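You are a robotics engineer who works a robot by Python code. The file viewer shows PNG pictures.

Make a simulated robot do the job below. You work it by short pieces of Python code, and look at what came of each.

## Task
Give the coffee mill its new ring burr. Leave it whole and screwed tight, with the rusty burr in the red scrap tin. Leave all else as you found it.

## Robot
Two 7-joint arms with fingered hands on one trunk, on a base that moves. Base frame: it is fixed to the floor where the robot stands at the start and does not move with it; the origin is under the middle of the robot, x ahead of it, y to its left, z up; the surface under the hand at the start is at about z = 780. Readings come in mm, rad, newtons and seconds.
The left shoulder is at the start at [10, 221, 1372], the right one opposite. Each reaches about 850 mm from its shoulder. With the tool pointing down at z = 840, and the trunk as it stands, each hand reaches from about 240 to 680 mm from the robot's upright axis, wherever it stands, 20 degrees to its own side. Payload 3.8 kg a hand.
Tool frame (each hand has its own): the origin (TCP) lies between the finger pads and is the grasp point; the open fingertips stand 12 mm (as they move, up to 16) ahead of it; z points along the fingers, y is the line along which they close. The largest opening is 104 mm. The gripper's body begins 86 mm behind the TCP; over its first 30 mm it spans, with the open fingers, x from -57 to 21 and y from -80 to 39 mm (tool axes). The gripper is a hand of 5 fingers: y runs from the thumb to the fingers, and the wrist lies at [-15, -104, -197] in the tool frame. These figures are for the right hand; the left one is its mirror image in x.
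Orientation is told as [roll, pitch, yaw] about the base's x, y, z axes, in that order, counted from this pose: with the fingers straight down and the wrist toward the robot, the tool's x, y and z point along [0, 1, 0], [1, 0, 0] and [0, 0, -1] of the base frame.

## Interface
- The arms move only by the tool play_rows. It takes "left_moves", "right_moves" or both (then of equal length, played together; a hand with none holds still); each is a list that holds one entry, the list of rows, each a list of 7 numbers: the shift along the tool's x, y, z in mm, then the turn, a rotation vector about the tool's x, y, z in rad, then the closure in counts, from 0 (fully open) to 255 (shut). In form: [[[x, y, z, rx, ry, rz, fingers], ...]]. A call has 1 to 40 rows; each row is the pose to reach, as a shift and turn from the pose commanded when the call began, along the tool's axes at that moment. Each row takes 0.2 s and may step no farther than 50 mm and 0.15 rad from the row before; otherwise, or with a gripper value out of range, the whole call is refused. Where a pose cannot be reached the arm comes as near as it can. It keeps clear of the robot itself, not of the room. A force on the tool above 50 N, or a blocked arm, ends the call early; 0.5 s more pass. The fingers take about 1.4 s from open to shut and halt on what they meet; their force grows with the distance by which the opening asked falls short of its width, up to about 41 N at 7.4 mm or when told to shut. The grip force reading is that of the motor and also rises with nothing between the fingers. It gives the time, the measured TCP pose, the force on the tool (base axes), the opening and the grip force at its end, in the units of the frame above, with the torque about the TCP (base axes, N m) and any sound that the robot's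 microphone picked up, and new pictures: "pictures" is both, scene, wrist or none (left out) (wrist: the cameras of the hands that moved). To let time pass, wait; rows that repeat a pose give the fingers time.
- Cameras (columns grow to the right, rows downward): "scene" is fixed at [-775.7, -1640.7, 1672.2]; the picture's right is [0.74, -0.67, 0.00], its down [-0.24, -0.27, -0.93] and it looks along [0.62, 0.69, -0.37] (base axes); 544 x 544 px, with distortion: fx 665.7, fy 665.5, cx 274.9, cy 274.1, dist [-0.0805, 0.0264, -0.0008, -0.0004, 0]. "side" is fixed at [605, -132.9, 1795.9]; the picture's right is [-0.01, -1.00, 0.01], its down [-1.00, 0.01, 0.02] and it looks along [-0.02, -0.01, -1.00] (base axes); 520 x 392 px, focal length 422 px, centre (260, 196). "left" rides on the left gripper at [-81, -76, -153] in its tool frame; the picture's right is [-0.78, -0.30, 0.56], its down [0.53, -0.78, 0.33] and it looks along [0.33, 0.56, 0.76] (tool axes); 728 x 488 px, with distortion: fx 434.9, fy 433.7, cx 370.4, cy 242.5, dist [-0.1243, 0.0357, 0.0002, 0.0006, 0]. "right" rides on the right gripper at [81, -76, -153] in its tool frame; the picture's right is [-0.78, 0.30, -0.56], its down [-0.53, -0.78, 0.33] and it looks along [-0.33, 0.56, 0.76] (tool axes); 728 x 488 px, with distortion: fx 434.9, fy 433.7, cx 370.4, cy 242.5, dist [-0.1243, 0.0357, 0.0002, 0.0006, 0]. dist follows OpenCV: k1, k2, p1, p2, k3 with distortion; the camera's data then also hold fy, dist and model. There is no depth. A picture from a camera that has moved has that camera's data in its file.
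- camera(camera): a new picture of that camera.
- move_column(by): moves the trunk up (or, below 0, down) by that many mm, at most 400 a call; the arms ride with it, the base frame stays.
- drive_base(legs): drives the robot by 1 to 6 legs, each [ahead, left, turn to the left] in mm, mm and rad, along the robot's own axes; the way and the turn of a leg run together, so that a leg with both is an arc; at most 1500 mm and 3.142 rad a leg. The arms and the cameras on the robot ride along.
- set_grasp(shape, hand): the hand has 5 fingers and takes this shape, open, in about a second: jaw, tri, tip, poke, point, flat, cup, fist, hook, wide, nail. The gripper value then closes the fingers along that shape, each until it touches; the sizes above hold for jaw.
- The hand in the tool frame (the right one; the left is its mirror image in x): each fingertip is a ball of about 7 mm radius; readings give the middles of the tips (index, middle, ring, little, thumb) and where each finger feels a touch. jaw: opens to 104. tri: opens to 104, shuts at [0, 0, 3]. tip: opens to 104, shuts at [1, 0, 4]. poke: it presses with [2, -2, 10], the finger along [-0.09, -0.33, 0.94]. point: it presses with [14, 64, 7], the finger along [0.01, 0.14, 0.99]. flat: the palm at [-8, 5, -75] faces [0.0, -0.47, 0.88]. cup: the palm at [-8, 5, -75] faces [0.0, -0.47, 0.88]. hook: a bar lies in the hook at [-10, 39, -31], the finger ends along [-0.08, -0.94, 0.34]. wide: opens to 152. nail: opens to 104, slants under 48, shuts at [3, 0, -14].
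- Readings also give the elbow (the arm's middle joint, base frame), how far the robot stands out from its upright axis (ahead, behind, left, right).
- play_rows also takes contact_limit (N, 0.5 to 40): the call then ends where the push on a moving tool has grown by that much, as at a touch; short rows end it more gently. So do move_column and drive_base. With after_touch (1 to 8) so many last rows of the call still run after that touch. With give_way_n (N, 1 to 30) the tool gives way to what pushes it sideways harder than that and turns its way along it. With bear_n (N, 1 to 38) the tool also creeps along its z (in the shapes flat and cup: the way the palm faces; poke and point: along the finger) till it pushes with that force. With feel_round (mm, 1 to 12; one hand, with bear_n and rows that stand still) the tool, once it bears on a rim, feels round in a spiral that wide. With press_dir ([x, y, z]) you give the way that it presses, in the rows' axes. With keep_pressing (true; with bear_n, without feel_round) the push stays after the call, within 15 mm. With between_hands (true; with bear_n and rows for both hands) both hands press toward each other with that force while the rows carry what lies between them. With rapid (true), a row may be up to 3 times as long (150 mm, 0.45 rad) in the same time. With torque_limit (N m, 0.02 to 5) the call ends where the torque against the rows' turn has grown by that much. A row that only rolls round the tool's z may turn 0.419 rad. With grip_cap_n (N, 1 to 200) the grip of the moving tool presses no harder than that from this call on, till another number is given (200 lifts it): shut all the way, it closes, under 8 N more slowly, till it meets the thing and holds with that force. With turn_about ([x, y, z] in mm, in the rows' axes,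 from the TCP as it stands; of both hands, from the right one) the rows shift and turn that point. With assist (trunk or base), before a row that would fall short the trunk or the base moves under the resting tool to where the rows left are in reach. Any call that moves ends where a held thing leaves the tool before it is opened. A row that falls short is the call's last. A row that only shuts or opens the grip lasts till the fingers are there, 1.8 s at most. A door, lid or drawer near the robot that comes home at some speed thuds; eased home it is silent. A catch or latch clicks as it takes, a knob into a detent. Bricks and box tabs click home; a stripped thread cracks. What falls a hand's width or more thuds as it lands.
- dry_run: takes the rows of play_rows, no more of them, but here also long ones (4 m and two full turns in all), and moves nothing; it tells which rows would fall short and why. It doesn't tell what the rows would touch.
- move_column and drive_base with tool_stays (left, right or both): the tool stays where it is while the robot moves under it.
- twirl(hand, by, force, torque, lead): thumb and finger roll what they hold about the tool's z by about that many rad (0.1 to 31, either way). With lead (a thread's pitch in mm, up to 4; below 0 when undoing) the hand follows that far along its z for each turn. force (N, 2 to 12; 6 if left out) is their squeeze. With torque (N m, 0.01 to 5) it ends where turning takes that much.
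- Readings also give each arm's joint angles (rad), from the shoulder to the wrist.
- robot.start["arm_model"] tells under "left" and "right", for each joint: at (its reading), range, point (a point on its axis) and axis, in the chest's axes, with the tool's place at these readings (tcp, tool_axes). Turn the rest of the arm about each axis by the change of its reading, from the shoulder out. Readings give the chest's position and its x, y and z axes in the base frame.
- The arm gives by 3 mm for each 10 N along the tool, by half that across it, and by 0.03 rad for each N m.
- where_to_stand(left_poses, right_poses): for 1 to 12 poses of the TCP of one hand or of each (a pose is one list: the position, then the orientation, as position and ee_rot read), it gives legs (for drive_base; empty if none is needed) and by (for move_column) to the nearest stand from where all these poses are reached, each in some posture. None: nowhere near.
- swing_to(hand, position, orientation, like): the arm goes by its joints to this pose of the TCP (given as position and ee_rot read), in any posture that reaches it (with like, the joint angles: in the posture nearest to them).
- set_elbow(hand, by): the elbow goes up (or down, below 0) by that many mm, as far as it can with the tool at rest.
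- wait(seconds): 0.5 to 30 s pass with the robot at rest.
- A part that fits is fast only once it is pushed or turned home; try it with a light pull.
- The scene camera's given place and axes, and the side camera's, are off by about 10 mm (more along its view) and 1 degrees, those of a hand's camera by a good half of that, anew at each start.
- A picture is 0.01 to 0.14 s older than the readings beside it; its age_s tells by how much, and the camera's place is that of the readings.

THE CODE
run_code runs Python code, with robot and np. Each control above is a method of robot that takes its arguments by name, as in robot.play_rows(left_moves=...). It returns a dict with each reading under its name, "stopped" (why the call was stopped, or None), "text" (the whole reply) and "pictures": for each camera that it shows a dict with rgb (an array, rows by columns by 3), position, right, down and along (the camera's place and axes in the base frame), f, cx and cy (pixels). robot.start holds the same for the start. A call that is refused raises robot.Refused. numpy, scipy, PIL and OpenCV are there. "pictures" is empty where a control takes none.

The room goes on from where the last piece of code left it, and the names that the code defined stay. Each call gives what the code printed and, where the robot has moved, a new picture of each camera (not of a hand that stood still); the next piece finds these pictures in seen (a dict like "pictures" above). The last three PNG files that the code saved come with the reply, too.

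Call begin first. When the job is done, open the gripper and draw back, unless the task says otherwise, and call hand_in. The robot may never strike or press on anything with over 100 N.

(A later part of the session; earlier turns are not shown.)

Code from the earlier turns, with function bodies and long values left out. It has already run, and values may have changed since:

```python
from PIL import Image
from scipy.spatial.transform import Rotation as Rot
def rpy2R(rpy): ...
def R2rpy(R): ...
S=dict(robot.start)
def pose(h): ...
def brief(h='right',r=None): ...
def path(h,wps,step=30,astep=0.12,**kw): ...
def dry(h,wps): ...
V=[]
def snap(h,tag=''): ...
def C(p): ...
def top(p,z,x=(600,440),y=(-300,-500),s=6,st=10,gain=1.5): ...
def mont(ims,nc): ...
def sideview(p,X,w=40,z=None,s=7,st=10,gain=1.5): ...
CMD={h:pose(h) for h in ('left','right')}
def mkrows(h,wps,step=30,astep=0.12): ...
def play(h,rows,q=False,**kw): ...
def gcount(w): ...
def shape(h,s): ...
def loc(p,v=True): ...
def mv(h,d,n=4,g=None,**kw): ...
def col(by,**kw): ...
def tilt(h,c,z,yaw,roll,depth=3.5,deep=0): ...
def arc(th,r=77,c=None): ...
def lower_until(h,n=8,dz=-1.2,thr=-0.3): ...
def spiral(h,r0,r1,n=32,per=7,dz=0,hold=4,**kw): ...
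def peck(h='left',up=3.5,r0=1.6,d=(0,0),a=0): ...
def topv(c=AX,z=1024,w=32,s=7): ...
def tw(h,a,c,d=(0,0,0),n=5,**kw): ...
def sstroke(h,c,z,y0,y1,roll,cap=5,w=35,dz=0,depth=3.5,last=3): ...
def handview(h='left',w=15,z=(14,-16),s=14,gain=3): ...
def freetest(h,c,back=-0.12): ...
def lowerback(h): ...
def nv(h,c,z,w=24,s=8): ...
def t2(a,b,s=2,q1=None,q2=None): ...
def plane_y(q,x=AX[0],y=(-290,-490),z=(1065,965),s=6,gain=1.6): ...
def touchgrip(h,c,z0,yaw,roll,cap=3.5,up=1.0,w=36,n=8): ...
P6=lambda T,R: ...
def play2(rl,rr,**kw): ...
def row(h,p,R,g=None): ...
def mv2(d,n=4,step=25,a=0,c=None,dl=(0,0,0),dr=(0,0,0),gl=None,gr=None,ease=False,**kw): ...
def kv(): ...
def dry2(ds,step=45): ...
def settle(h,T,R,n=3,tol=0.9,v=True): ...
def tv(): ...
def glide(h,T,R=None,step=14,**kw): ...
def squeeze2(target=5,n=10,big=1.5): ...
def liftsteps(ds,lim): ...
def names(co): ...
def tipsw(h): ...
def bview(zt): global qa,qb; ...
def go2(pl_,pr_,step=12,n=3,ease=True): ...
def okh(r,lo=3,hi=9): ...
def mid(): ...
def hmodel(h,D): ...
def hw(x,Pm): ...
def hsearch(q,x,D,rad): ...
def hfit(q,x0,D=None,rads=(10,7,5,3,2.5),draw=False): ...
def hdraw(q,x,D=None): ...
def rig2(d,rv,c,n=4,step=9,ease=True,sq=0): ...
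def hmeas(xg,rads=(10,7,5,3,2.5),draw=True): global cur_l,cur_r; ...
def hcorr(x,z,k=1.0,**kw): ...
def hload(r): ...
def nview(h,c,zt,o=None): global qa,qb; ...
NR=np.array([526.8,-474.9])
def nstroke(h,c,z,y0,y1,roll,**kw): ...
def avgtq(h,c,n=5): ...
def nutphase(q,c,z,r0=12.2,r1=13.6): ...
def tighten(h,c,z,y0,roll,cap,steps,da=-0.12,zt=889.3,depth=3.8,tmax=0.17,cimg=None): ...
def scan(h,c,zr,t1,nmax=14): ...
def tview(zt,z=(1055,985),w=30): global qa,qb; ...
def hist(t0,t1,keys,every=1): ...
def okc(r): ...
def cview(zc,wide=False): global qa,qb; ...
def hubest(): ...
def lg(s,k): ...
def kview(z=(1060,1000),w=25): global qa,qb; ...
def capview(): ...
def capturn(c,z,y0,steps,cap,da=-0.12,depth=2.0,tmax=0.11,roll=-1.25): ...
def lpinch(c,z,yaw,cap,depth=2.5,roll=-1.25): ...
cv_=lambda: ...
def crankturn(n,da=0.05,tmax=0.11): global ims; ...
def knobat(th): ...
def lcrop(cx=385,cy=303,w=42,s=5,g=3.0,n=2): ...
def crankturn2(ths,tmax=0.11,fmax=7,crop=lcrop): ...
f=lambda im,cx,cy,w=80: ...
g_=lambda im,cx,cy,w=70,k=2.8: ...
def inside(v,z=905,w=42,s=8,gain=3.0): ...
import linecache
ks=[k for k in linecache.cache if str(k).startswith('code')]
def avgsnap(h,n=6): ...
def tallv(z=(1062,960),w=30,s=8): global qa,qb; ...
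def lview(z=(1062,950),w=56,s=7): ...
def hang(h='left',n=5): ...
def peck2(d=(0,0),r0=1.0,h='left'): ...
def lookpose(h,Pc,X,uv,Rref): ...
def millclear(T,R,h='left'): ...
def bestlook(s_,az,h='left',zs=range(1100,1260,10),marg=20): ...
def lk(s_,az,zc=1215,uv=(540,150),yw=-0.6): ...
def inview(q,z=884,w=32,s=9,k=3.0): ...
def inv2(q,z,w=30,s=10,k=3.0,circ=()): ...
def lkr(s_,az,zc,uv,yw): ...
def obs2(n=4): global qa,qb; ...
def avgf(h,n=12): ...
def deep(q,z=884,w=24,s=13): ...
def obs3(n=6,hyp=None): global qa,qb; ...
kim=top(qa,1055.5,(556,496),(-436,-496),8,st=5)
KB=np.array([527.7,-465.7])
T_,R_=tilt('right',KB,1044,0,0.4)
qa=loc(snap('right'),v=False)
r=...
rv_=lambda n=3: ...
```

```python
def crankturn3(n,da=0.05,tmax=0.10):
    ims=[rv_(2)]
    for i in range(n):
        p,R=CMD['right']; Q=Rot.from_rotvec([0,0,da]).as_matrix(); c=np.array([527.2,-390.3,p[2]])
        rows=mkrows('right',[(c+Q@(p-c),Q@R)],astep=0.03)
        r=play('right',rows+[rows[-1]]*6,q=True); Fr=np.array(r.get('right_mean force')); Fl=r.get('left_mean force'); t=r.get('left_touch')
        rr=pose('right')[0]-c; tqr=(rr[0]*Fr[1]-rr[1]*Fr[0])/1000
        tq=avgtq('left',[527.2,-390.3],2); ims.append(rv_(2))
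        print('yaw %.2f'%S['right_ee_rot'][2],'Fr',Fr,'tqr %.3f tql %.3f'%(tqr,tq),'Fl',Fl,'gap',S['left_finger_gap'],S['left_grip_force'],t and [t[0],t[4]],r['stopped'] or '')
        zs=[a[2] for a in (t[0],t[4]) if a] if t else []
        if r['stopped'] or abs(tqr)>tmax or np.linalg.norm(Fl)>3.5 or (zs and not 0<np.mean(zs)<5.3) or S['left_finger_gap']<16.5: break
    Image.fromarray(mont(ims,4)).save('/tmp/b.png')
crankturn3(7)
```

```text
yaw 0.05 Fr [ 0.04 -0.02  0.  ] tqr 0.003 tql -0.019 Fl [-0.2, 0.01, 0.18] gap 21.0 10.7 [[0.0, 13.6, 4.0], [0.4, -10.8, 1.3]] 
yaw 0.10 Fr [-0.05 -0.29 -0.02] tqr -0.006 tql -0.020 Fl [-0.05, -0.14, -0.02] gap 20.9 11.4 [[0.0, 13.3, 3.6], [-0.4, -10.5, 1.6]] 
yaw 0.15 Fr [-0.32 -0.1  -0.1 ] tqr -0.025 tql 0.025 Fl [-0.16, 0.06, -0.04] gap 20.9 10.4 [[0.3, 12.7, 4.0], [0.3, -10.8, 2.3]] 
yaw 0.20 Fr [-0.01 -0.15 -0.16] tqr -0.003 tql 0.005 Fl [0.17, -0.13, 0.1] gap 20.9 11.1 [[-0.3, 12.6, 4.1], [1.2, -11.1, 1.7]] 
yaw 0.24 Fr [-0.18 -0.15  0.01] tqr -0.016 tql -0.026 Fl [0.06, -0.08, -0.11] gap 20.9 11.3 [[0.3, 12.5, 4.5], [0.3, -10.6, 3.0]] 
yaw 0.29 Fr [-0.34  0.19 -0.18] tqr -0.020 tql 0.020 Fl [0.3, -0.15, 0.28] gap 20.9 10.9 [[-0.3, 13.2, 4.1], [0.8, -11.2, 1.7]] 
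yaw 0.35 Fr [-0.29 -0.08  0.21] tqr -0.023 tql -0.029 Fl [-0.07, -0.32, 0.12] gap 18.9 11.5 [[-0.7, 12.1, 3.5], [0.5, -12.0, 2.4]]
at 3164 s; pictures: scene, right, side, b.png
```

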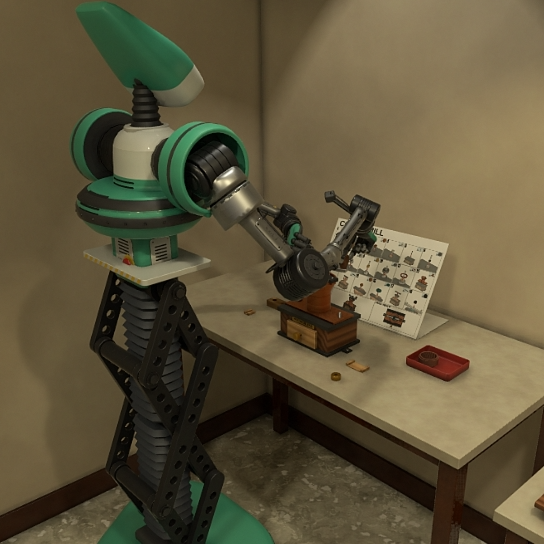

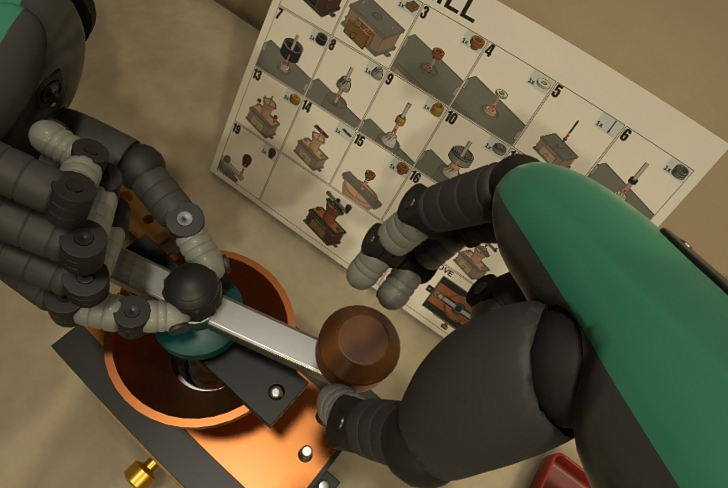

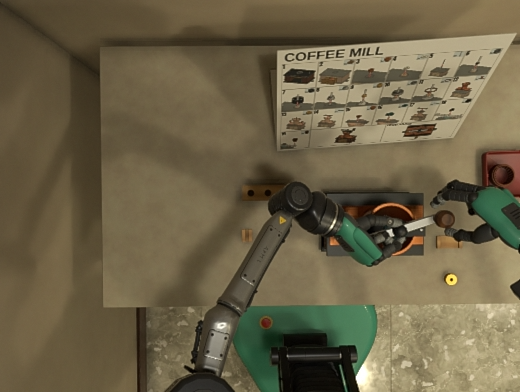

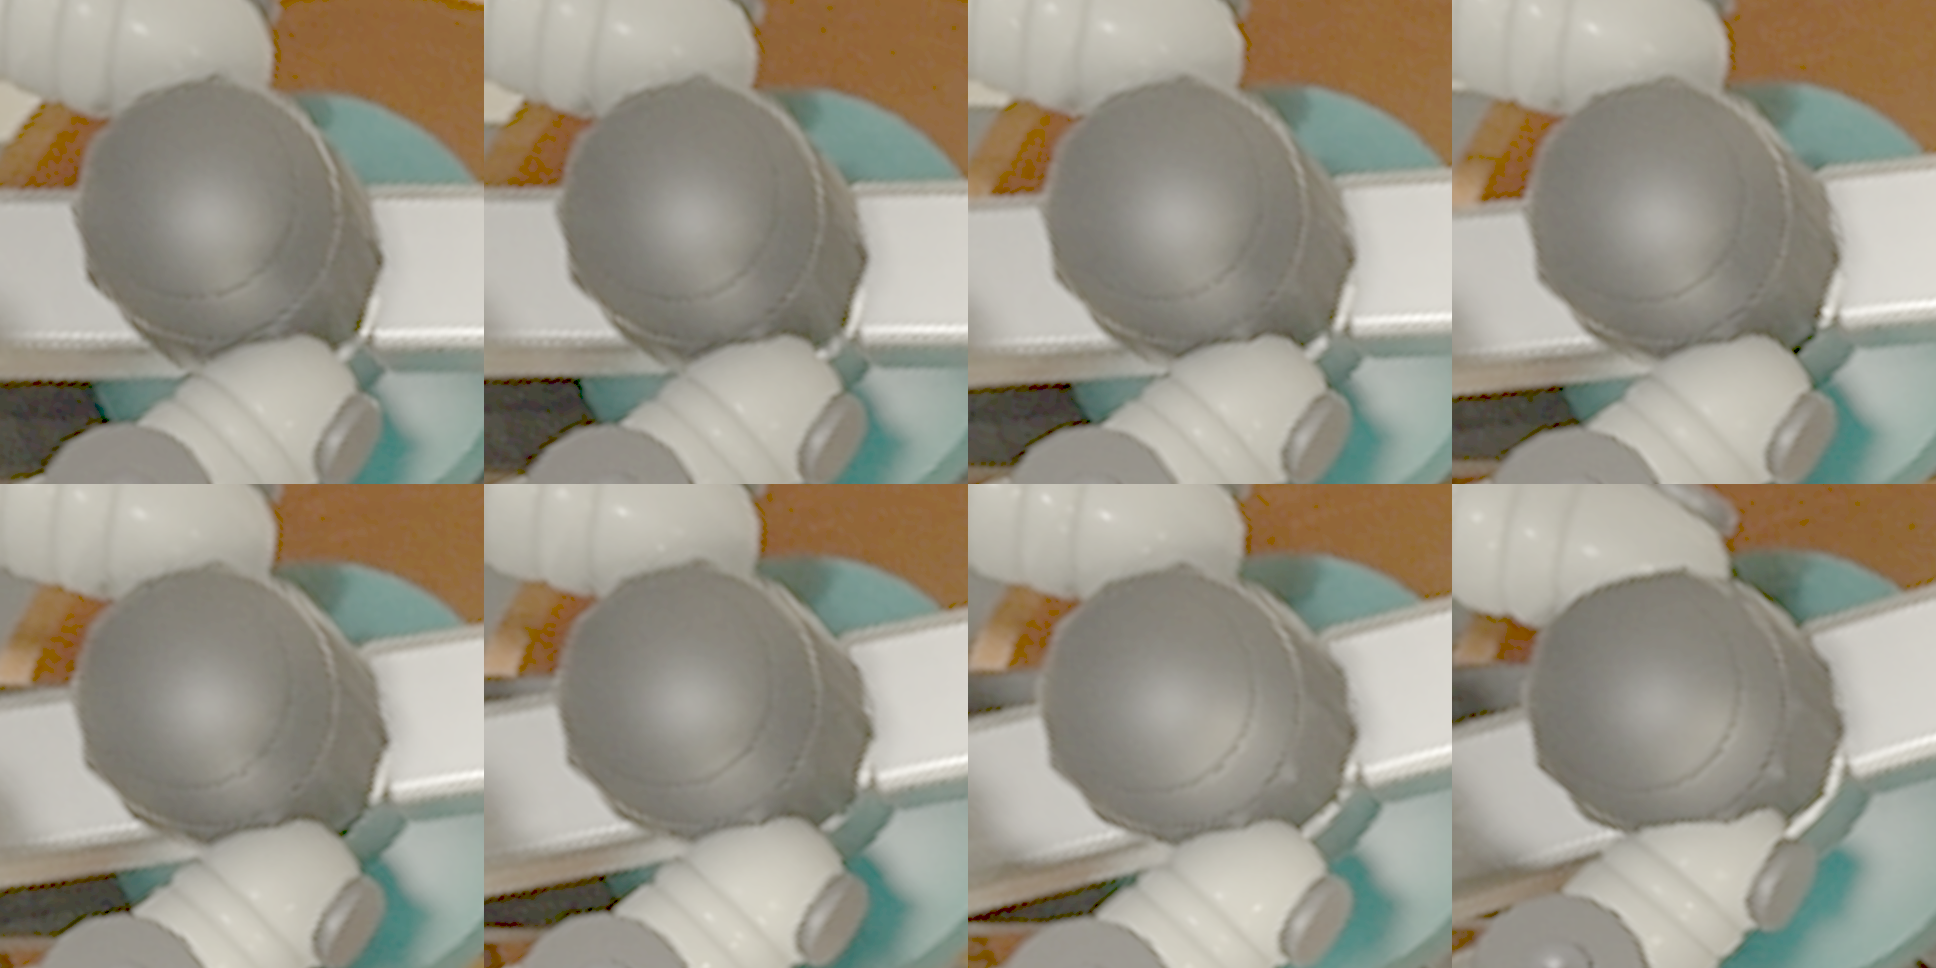

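```python
def repinch(cap=11,d=(0,0,0)):
    play('left',[[0,0,0,0,0,0,gcount(33)]]*3,q=True)
    if np.any(d): mv('left',d)
    r=mv('left',[0,0,0],g=gcount(15),grip_cap_n=5,n=6); print(r.get('left_touch'))
    r=mv('left',[0,0,0],grip_cap_n=cap,n=6); t=r.get('left_touch'); print(t)
    return np.linalg.norm(r['left_mean force'])<2.5 and S['left_finger_gap']>17
if repinch(11,d=(-0.1,0.5,0)): crankturn3(7)
```

```text
d [-0.1  0.5  0. ] p [526.6, -386.5, 1025.0] Fm [0.11, -0.07, -0.32] M [-0.01, -0.03, 0.04] gap 30.7 0.1 
  d [0 0 0] p [526.8, -386.5, 1024.9] Fm [0.32, -0.11, 0.03] M [0.03, -0.02, 0.04] gap 18.4 5.1 
[[0.0, 11.4, 3.5], None, None, None, [-0.1, -12.2, 2.8]]
  d [0 0 0] p [526.7, -386.6, 1025.0] Fm [0.48, 0.25, 0.03] M [0.0, 0.0, 0.0] gap 17.7 10.7 
[[-0.2, 11.5, 3.6], None, None, None, [0.1, -12.6, 3.6]]
yaw 0.40 Fr [-0.21 -0.15 -0.03] tqr -0.020 tql 0.015 Fl [-0.16, 0.02, 0.17] gap 17.7 10.5 [[-0.6, 12.1, 4.5], [-0.5, -11.3, 3.3]] 
yaw 0.45 Fr [-0.81 -0.53 -0.25] tqr -0.074 tql 0.044 Fl [0.51, 0.35, 0.03] gap 17.6 10.3 [[-0.6, 12.4, 4.6], [-0.1, -12.1, 3.0]] 
yaw 0.50 Fr [-1.07 -0.04 -0.07] tqr -0.074 tql 0.101 Fl [0.8, 0.55, 0.02] gap 17.6 10.9 [[0.6, 11.9, 4.5], [0.4, -12.6, 4.3]] 
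yaw 0.55 Fr [-1.41 -1.64  0.59] tqr -0.158 tql 0.153 Fl [1.49, 1.18, -0.33] gap 17.6 10.9 [[-0.4, 12.2, 3.7], [0.1, -12.2, 4.1]]
at 3179 s; pictures: scene, right, side, b.png
```

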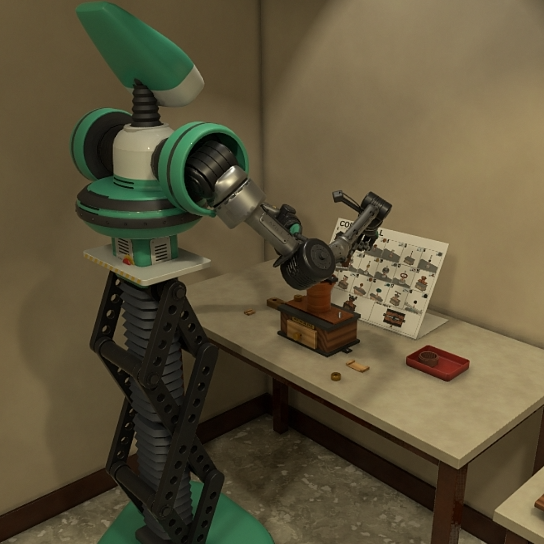

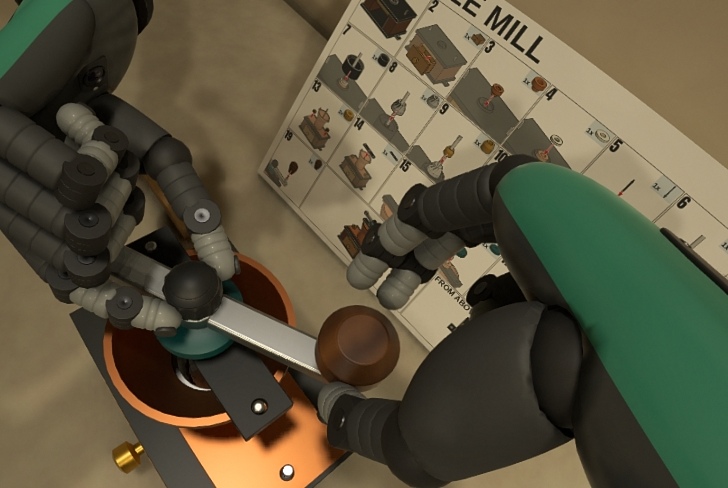

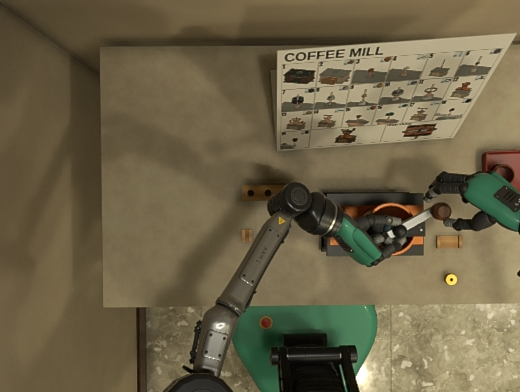

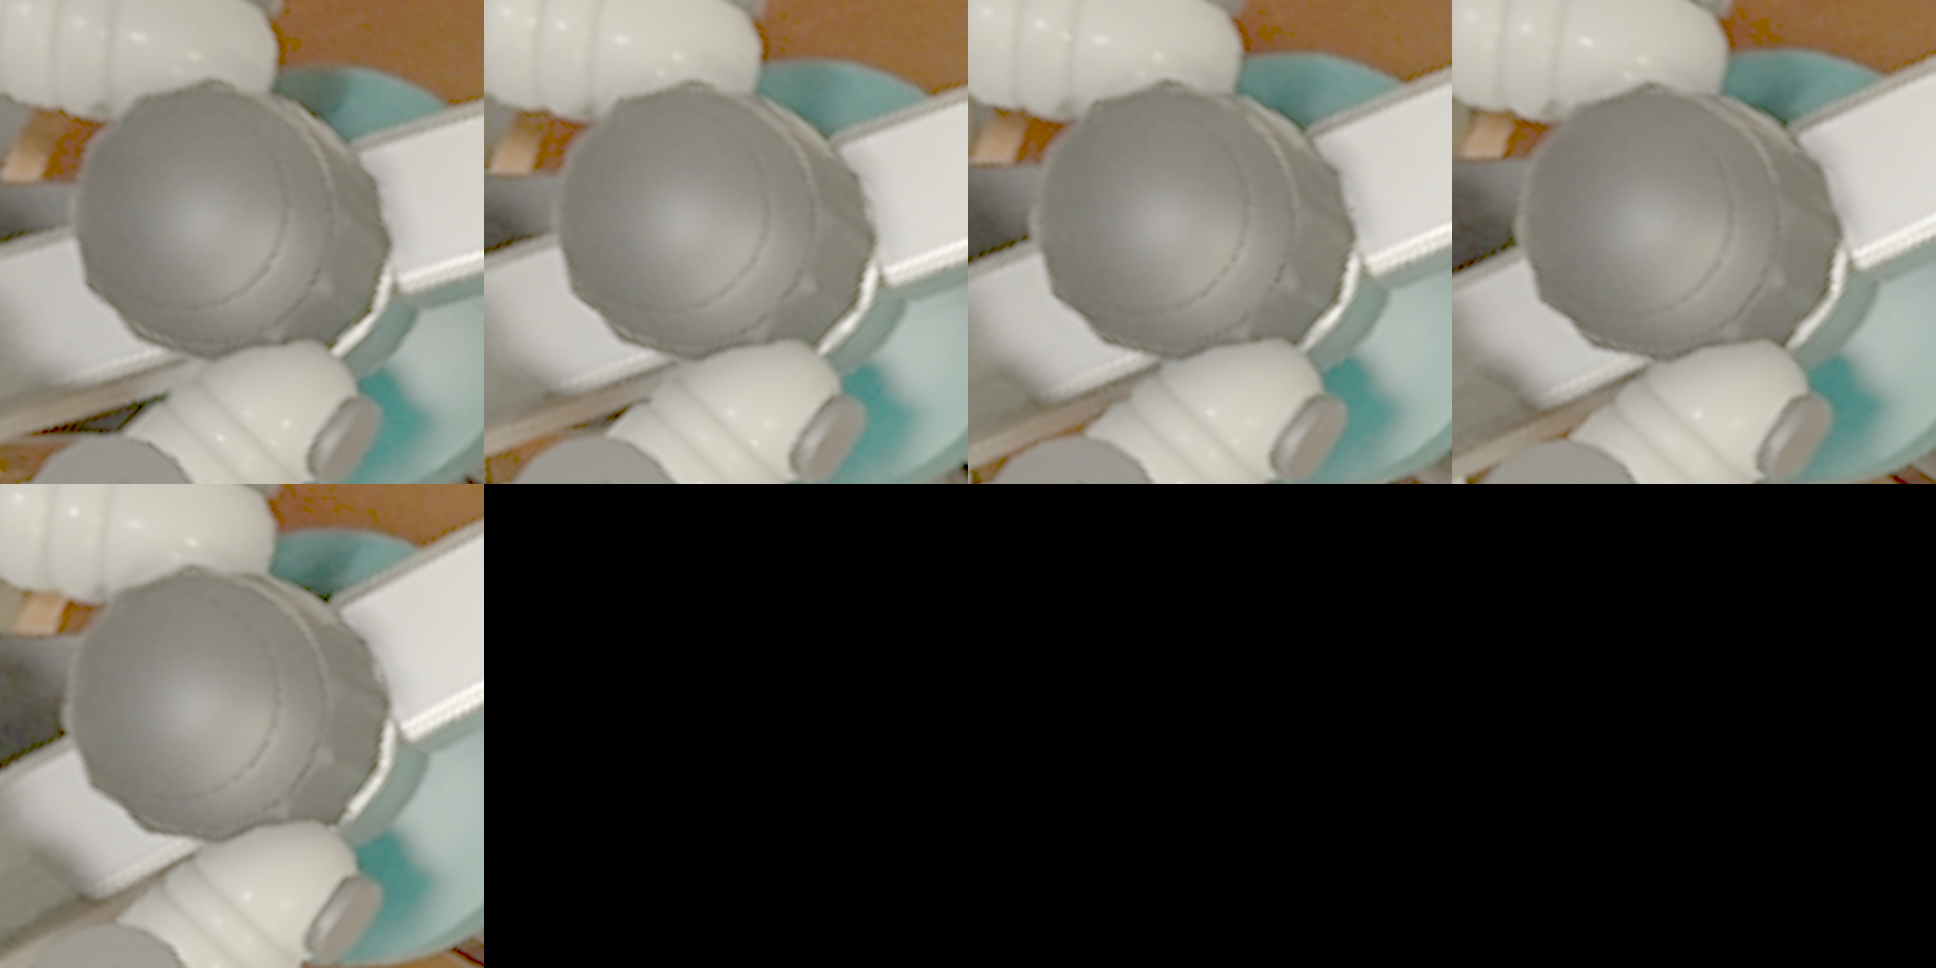

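```python
p,R=CMD['right']; Q=Rot.from_rotvec([0,0,-0.07]).as_matrix(); c=np.array([527.2,-390.3,p[2]])
rows=mkrows('right',[(c+Q@(p-c),Q@R)],astep=0.03); play('right',rows+[rows[-1]]*3)
play('left',[[0,0,0,0,0,0,gcount(37)]]*3)
glide('left',CMD['left'][0]+[-3,10,22],step=5)
play('right',[[0,0,0,0,0,0,gcount(46)]]*2,q=True)
glide('right',CMD['right'][0]+[3,-8,45],step=8)
glide('left',*tilt('left',[505,-360],1060,-2.1,-1.25),step=8)
qb=loc(avgsnap('left',2))
Image.fromarray(sideview(qb,[527.5,-389.5,1000],75,z=(1065,950),s=7,st=5,gain=2.2)).save('/tmp/a.png')
```

```text
t=3180.3 right p=[563.9, -458.2, 1047.6] rot=[0.404, 0.0, 0.482] F=[-1.1, 0.3, 0.8] M=[-0.02, -0.02, -0.03] gap=37.2 gf=0.0 stop=None
t=3182.1 left p=[527.0, -386.5, 1025.1] rot=[1.25, 0.006, -2.902] F=[-0.1, 0.2, -0.4] M=[0.04, -0.02, -0.02] gap=35.6 gf=0.1 stop=None
  p [525.3, -376.8, 1047.4] Fm [0.11, -0.13, -0.12] gap 35.6 
  p [566.1, -466.9, 1092.8] Fm [0.17, 0.07, 0.21] gap 44.9 
  p [502.4, -358.7, 1060.2] Fm [-0.35, 0.23, 0.0] gap 35.6 
left n 2152 E [ 1.46  0.6  -0.81] rot [-3.64 -1.93  0.01] tcp [ 500.94 -359.3  1061.01]
at 3190 s; pictures: scene, right, left, side, a.png
```

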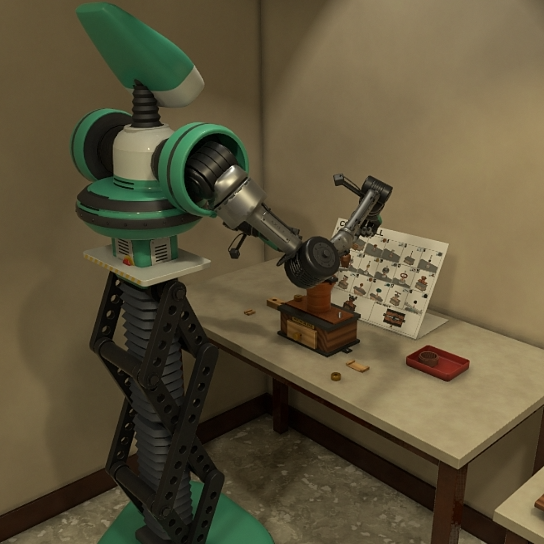

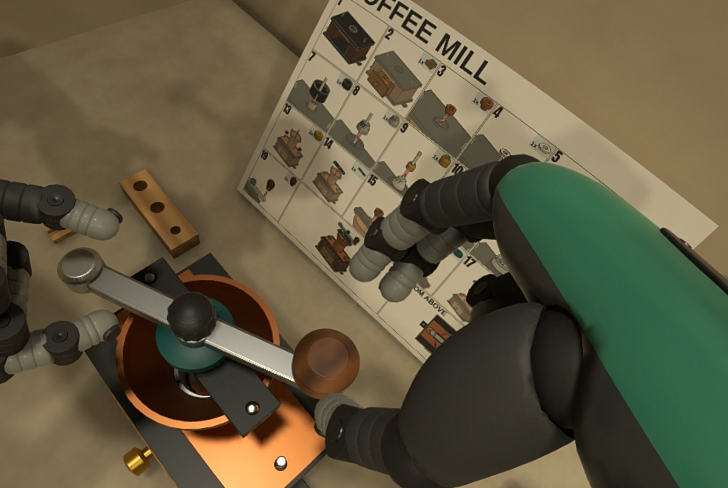

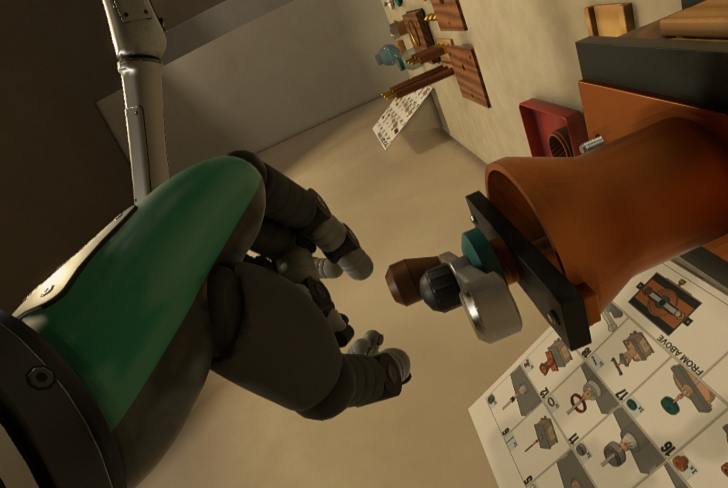

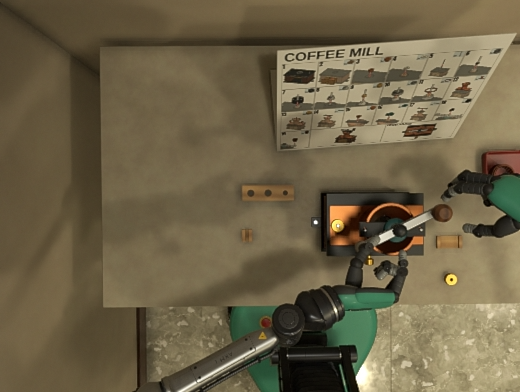

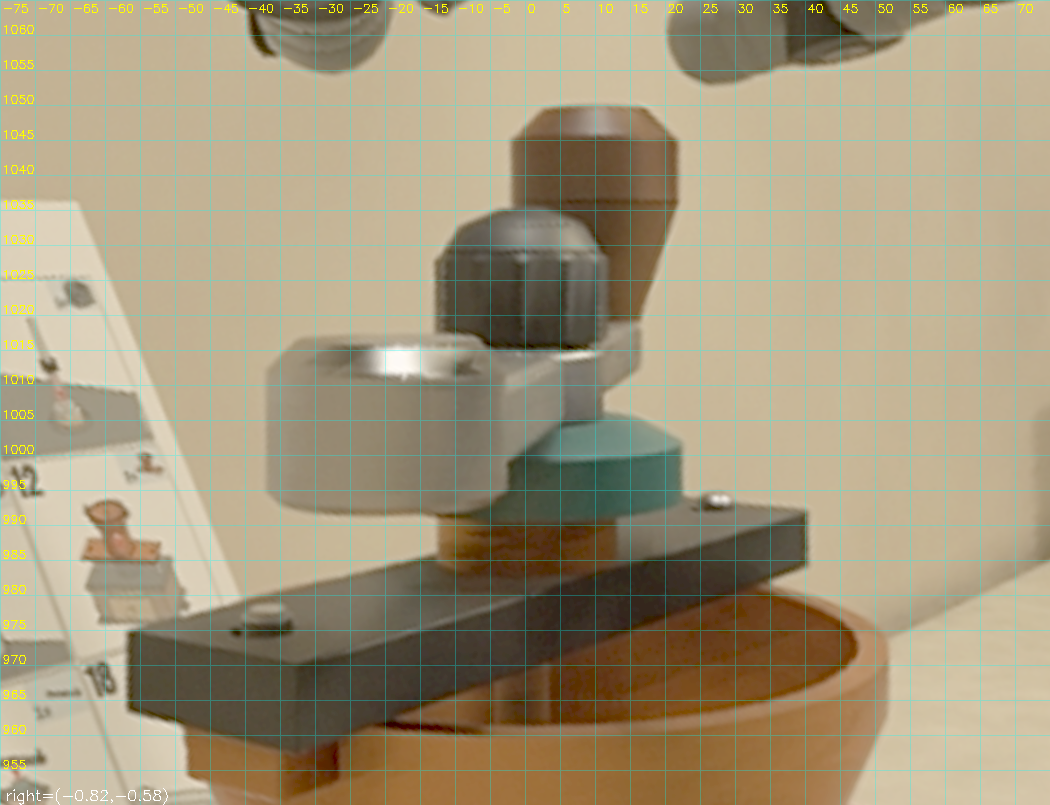

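```python
print(V[433]['tp'],R2rpy(V[433]['tR']),np.round(V[433]['position']))
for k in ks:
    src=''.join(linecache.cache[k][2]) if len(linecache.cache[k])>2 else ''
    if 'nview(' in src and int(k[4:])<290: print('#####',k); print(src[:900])
RLO=rpy2R([0,-0.95,-0.85])
wl=[(np.array([490,-320,1095.]),rpy2R([1.1,0,-1.8])),(np.array([490,-280,1095.]),rpy2R([0.4,-0.3,-1.2])),(np.array([492,-240,1070.]),RLO)]
dry('left',wl)
```

```text
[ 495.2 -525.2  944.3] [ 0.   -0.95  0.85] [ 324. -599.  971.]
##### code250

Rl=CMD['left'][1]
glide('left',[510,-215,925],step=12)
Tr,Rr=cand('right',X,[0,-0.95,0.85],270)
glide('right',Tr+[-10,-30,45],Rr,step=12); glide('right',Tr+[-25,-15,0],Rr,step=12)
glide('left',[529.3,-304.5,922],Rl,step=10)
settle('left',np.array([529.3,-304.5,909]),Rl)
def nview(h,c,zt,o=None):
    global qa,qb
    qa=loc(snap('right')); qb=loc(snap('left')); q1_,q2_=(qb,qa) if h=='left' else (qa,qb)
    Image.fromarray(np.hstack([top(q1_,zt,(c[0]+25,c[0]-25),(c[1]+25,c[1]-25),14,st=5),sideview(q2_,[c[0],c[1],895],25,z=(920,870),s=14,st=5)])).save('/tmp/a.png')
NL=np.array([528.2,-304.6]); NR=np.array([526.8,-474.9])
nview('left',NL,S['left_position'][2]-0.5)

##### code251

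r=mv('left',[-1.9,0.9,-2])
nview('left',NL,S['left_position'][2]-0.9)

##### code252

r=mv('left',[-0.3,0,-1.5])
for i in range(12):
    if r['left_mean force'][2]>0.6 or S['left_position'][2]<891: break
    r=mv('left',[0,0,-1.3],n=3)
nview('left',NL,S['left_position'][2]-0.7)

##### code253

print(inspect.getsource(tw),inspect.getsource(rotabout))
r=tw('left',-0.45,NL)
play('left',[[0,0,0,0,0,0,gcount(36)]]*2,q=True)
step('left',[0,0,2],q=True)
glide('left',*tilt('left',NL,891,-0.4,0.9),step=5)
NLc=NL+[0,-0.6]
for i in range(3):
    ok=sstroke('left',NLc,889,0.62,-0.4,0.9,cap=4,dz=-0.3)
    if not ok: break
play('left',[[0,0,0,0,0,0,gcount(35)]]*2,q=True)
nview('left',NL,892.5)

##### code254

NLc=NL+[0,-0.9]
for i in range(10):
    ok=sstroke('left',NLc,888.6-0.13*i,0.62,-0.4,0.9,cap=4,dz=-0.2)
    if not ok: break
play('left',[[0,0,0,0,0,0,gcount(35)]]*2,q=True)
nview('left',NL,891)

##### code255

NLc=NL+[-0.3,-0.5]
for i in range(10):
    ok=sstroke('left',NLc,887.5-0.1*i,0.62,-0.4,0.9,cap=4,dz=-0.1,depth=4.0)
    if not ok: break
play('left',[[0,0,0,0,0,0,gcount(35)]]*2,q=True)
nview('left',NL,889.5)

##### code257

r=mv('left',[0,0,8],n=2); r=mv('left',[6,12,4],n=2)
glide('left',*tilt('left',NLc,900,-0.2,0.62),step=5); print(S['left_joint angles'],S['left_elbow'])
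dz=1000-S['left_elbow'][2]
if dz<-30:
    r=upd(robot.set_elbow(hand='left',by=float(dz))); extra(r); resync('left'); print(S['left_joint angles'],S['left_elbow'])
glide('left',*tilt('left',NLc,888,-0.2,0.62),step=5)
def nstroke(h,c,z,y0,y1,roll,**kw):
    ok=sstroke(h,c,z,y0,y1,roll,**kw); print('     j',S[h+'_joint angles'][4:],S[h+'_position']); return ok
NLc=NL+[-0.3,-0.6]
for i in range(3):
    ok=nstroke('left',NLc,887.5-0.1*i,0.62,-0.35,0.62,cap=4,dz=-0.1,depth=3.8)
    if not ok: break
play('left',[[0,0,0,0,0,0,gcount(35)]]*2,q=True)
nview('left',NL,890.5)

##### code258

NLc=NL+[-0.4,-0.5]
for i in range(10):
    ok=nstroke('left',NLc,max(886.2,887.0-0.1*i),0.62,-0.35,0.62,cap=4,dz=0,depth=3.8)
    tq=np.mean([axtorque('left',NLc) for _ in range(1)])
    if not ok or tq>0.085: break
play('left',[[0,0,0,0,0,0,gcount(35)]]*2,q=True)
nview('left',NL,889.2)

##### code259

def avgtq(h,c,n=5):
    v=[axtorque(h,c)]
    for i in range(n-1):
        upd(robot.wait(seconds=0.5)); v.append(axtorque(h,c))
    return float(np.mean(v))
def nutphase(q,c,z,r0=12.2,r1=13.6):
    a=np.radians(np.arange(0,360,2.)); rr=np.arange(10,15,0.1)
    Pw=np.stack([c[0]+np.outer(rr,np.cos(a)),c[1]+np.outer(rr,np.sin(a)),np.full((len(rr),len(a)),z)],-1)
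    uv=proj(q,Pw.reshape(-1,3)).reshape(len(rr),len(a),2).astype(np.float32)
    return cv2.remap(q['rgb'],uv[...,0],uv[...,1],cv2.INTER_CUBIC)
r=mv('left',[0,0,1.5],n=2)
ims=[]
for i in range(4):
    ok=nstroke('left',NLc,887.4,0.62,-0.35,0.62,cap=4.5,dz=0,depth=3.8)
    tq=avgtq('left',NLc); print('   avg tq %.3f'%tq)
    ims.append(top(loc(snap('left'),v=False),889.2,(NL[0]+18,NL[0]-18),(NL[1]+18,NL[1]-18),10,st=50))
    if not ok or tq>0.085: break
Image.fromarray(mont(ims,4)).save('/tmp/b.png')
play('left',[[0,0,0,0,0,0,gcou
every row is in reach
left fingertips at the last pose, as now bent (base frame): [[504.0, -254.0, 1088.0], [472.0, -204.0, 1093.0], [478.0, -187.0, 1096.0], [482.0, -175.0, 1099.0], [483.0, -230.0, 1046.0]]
at 3190 s; pictures: scene, side
```

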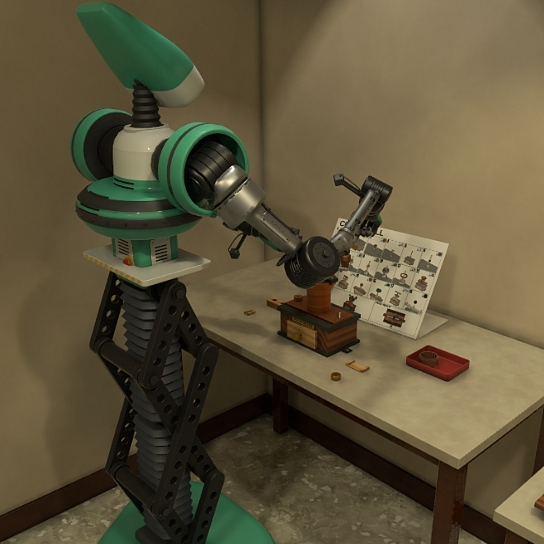

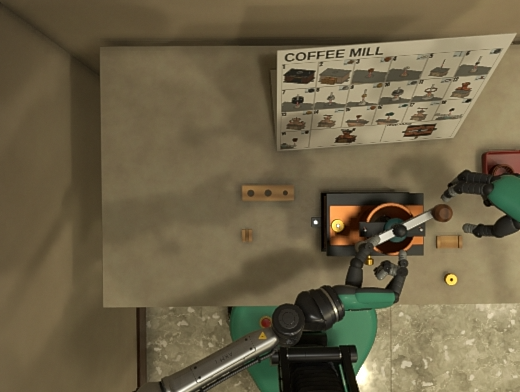

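```python
path('left',wl[:2]+[(np.array([488,-242,1058.]),RLO)],astep=0.1); print(S['left_joint angles'],S['left_elbow'])
play('left',[[0,0,0,0,0,0,gcount(10)]]*3,q=True)
glide('right',[500,-590,1080],rpy2R([0.5,0,0]),step=12)
shape('right','tip'); play('right',[[0,0,0,0,0,0,gcount(38)]]*5,q=True)
col(-112); print(S['chest position'],S['left_position'],S['right_position'])
PED=np.array([386.5,-590.2])
dry('right',[tilt('right',(420,-595),900,0,0.5),tilt('right',PED,830,0,0.5),tilt('right',PED,789,0,0.5)])
glide('right',*tilt('right',(410,-595),890,0,0.5),step=14); glide('right',*tilt('right',PED,822,0,0.5),step=10)
print(S['right_joint angles'],S['right_elbow'])
qa=loc(avgsnap('right',2))
Image.fromarray(top(qa,792,(PED[0]+25,PED[0]-25),(PED[1]+25,PED[1]-25),14,st=5)).save('/tmp/a.png')
```

```text
t=3194.9 left p=[487.9, -243.0, 1057.8] rot=[-0.001, -0.95, -0.845] F=[-0.3, 1.2, 0.6] M=[0.0, -0.01, 0.0] gap=35.6 gf=0.1 stop=None
[0.134, 0.88, -0.763, 1.906, 0.309, 0.244, 0.401] [108.7, 134.7, 1176.5]
  p [498.3, -590.0, 1079.4] Fm [-0.45, 0.05, -0.04] gap 44.9 
[-330.0, 127.0] [30.7, -298.6, 1258.1] None
[30.7, -298.6, 1258.1] [487.2, -243.0, 946.3] [499.7, -590.2, 969.3]
every row is in reach
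right fingertips at the last pose, as now bent (base frame): [[413.0, -589.0, 787.0], [382.0, -621.0, 828.0], [379.0, -639.0, 827.0], [378.0, -653.0, 827.0], [359.0, -589.0, 788.0]]
  p [408.9, -594.4, 891.9] Fm [-0.64, -0.26, -0.47] gap 38.5 
  p [385.9, -591.4, 824.2] Fm [0.11, 0.27, -0.39] gap 38.5 
[-0.565, 0.565, 0.298, 2.009, 1.166, -0.848, -0.049] [-42.8, -684.2, 1042.6]
few 0
at 3209 s; pictures: scene, right, left, side, a.png
```

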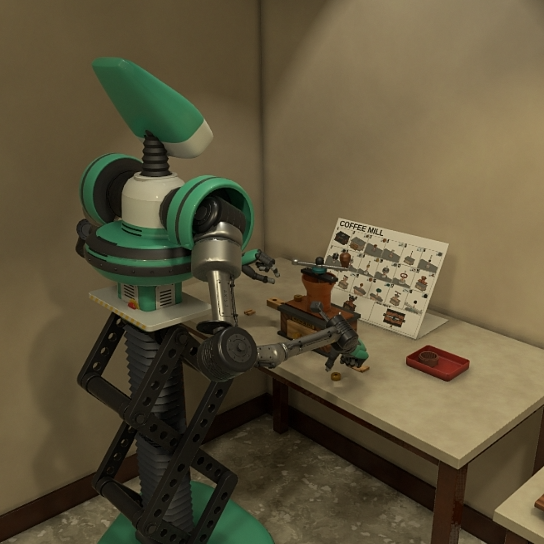

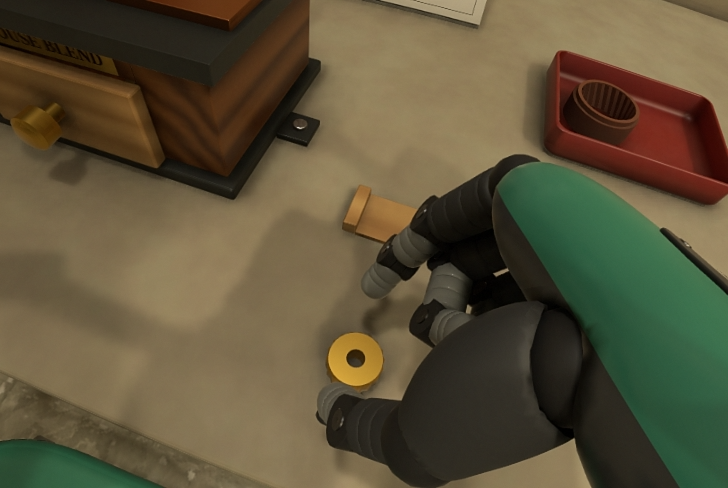

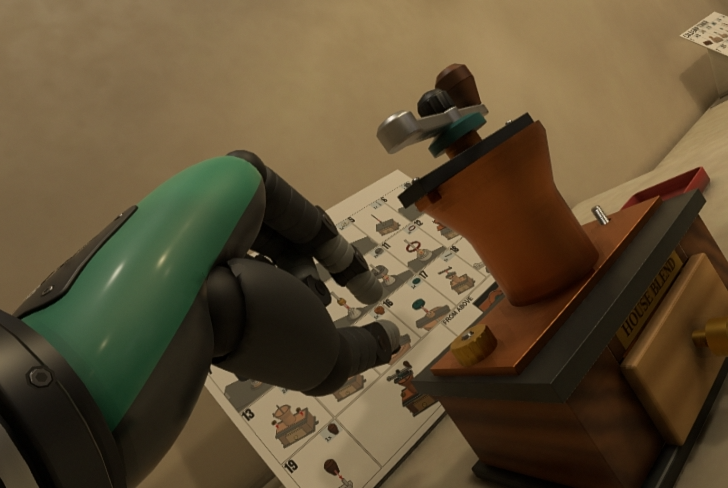

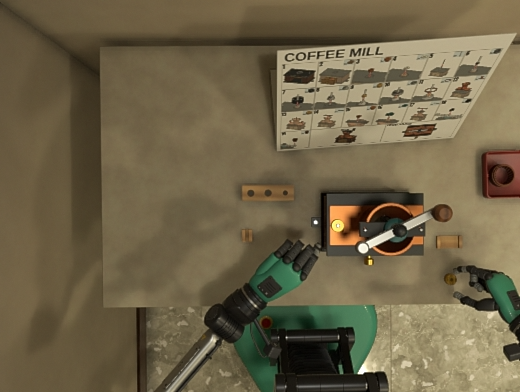

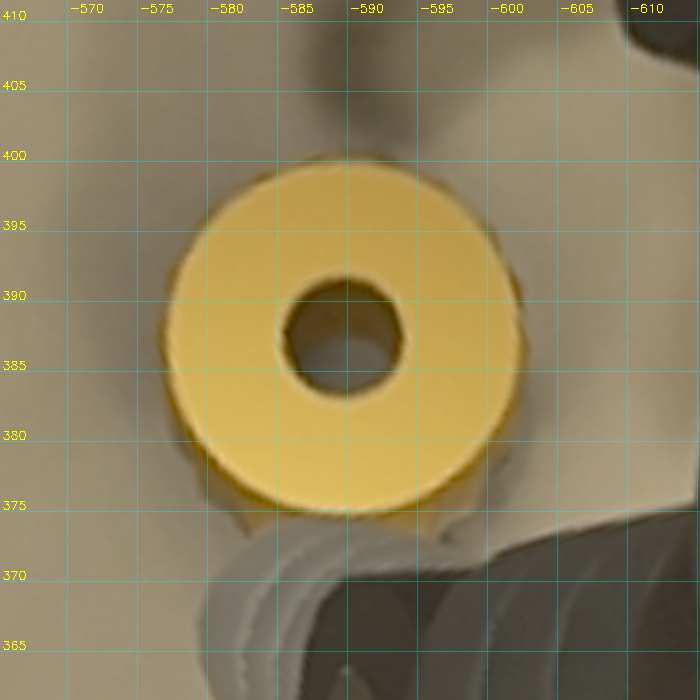

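```python
glide('right',*tilt('right',(387.3,-590.3),800,0,0.5),step=6)
r=touchgrip('right',(387.3,-590.3),789,0,0.5,up=1.5)
NUT_UP=pose('right')[0].copy()
if S['right_finger_gap']>14:
    for d in (2,4,10): r=mv('right',[0,0,d])
    print(r.get('right_touch'))
qa=C(avgsnap('right',2)); zt=792+S['right_position'][2]-NUT_UP[2]
Image.fromarray(top(qa,zt,(PED[0]+25,PED[0]-25),(PED[1]+25,PED[1]-25),14,st=5)).save('/tmp/a.png'); print(NUT_UP,zt)
```

```text
p [387.2, -591.5, 803.7] Fm [-0.39, -0.09, -0.02] gap 38.5 
  z [386.6, -591.8, 793.4] [-0.2, -0.41, 0.45] 37.3 
  z [387.6, -591.0, 793.1] [-0.08, -0.24, 1.94] 37.1 
  d [0 0 0] p [386.0, -592.1, 793.3] Fm [-0.08, -0.01, 0.29] M [-0.04, 0.0, -0.01] gap 21.1 3.7 
   touch [[-0.7, 12.6, 5.3], None, None, None, [0.1, -14.0, 2.1]]
  d [0 0 2] p [387.3, -590.6, 795.4] Fm [-0.26, -0.15, -0.24] M [-0.01, -0.02, 0.02] gap 21.1 3.3 
  d [0 0 4] p [386.6, -590.6, 799.4] Fm [0.03, -0.07, -0.29] M [-0.01, -0.02, -0.02] gap 21.1 3.8 
  d [ 0  0 10] p [386.8, -591.7, 809.5] Fm [-0.34, 0.36, -0.29] M [-0.03, 0.02, 0.03] gap 21.1 3.2 
[[0.3, 11.2, 4.6], None, None, None, [0.6, -14.5, 2.9]]
[ 386.  -592.1  793.3] 808.2
at 3218 s; pictures: scene, right, side, a.png
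```

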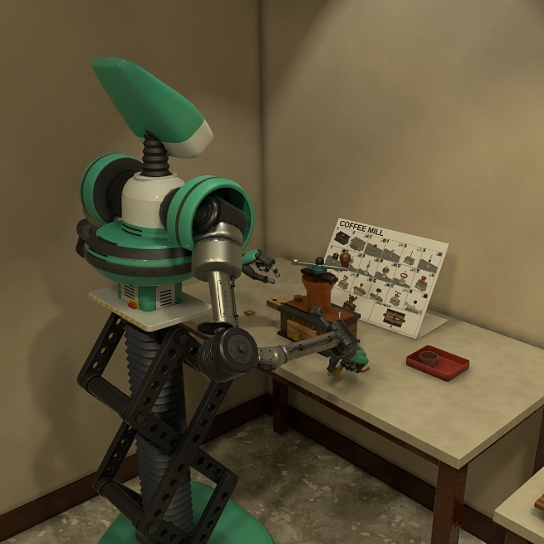

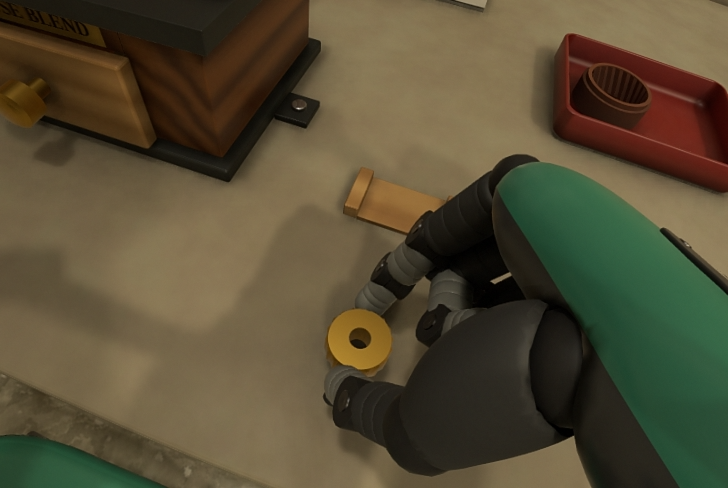

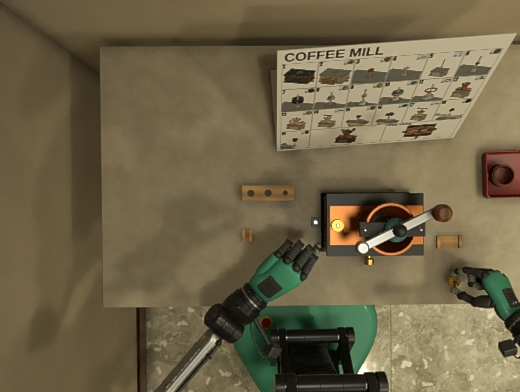

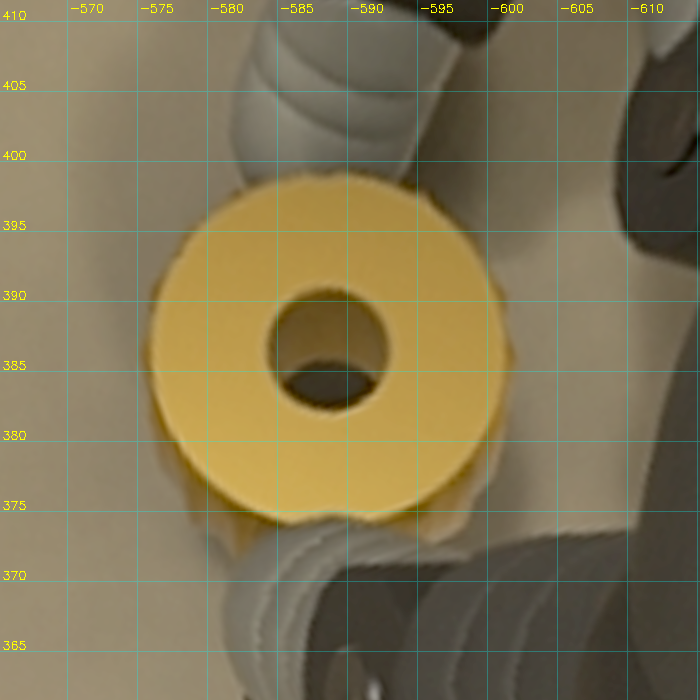

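```python
Rr=CMD['right'][1]
glide('right',[400,-580,915],step=10)
glide('right',[520,-505,925],step=10)
glide('right',[527.1,-477.9,920],step=6)
settle('right',np.array([527.1,-477.9,910]),Rr)
print(S['right_finger_gap'],S['right_joint angles'],S['right_elbow'])
nview('right',NR,S['right_position'][2]-1.3)
```

```text
p [399.2, -580.1, 914.9] Fm [0.13, 0.38, -0.3] gap 19.2 
  p [520.3, -505.6, 924.0] Fm [-0.2, -0.35, -0.23] gap 20.5 
  p [527.2, -478.3, 920.9] Fm [0.07, 0.22, -0.83] gap 20.9 
t=3226.2 right p=[527.7, -478.0, 909.7] rot=[0.497, 0.006, -0.002] F=[0.5, 0.5, -0.4] M=[0.01, -0.01, 0.0] gap=20.9 gf=3.9 stop=None
20.9 [0.093, 0.583, -0.155, 1.943, 0.789, -1.075, 0.489] [114.1, -678.9, 1011.5]
right n 639 E [0.18 0.47 0.54] rot [-0.05  0.52  0.22] tcp [ 527.52 -478.47  909.16]
left n 1492 E [ 0.24 -0.2   0.25] rot [-0.56  0.95  0.42] tcp [ 487.66 -244.    945.65]
at 3226 s; pictures: scene, right, side, a.png
```

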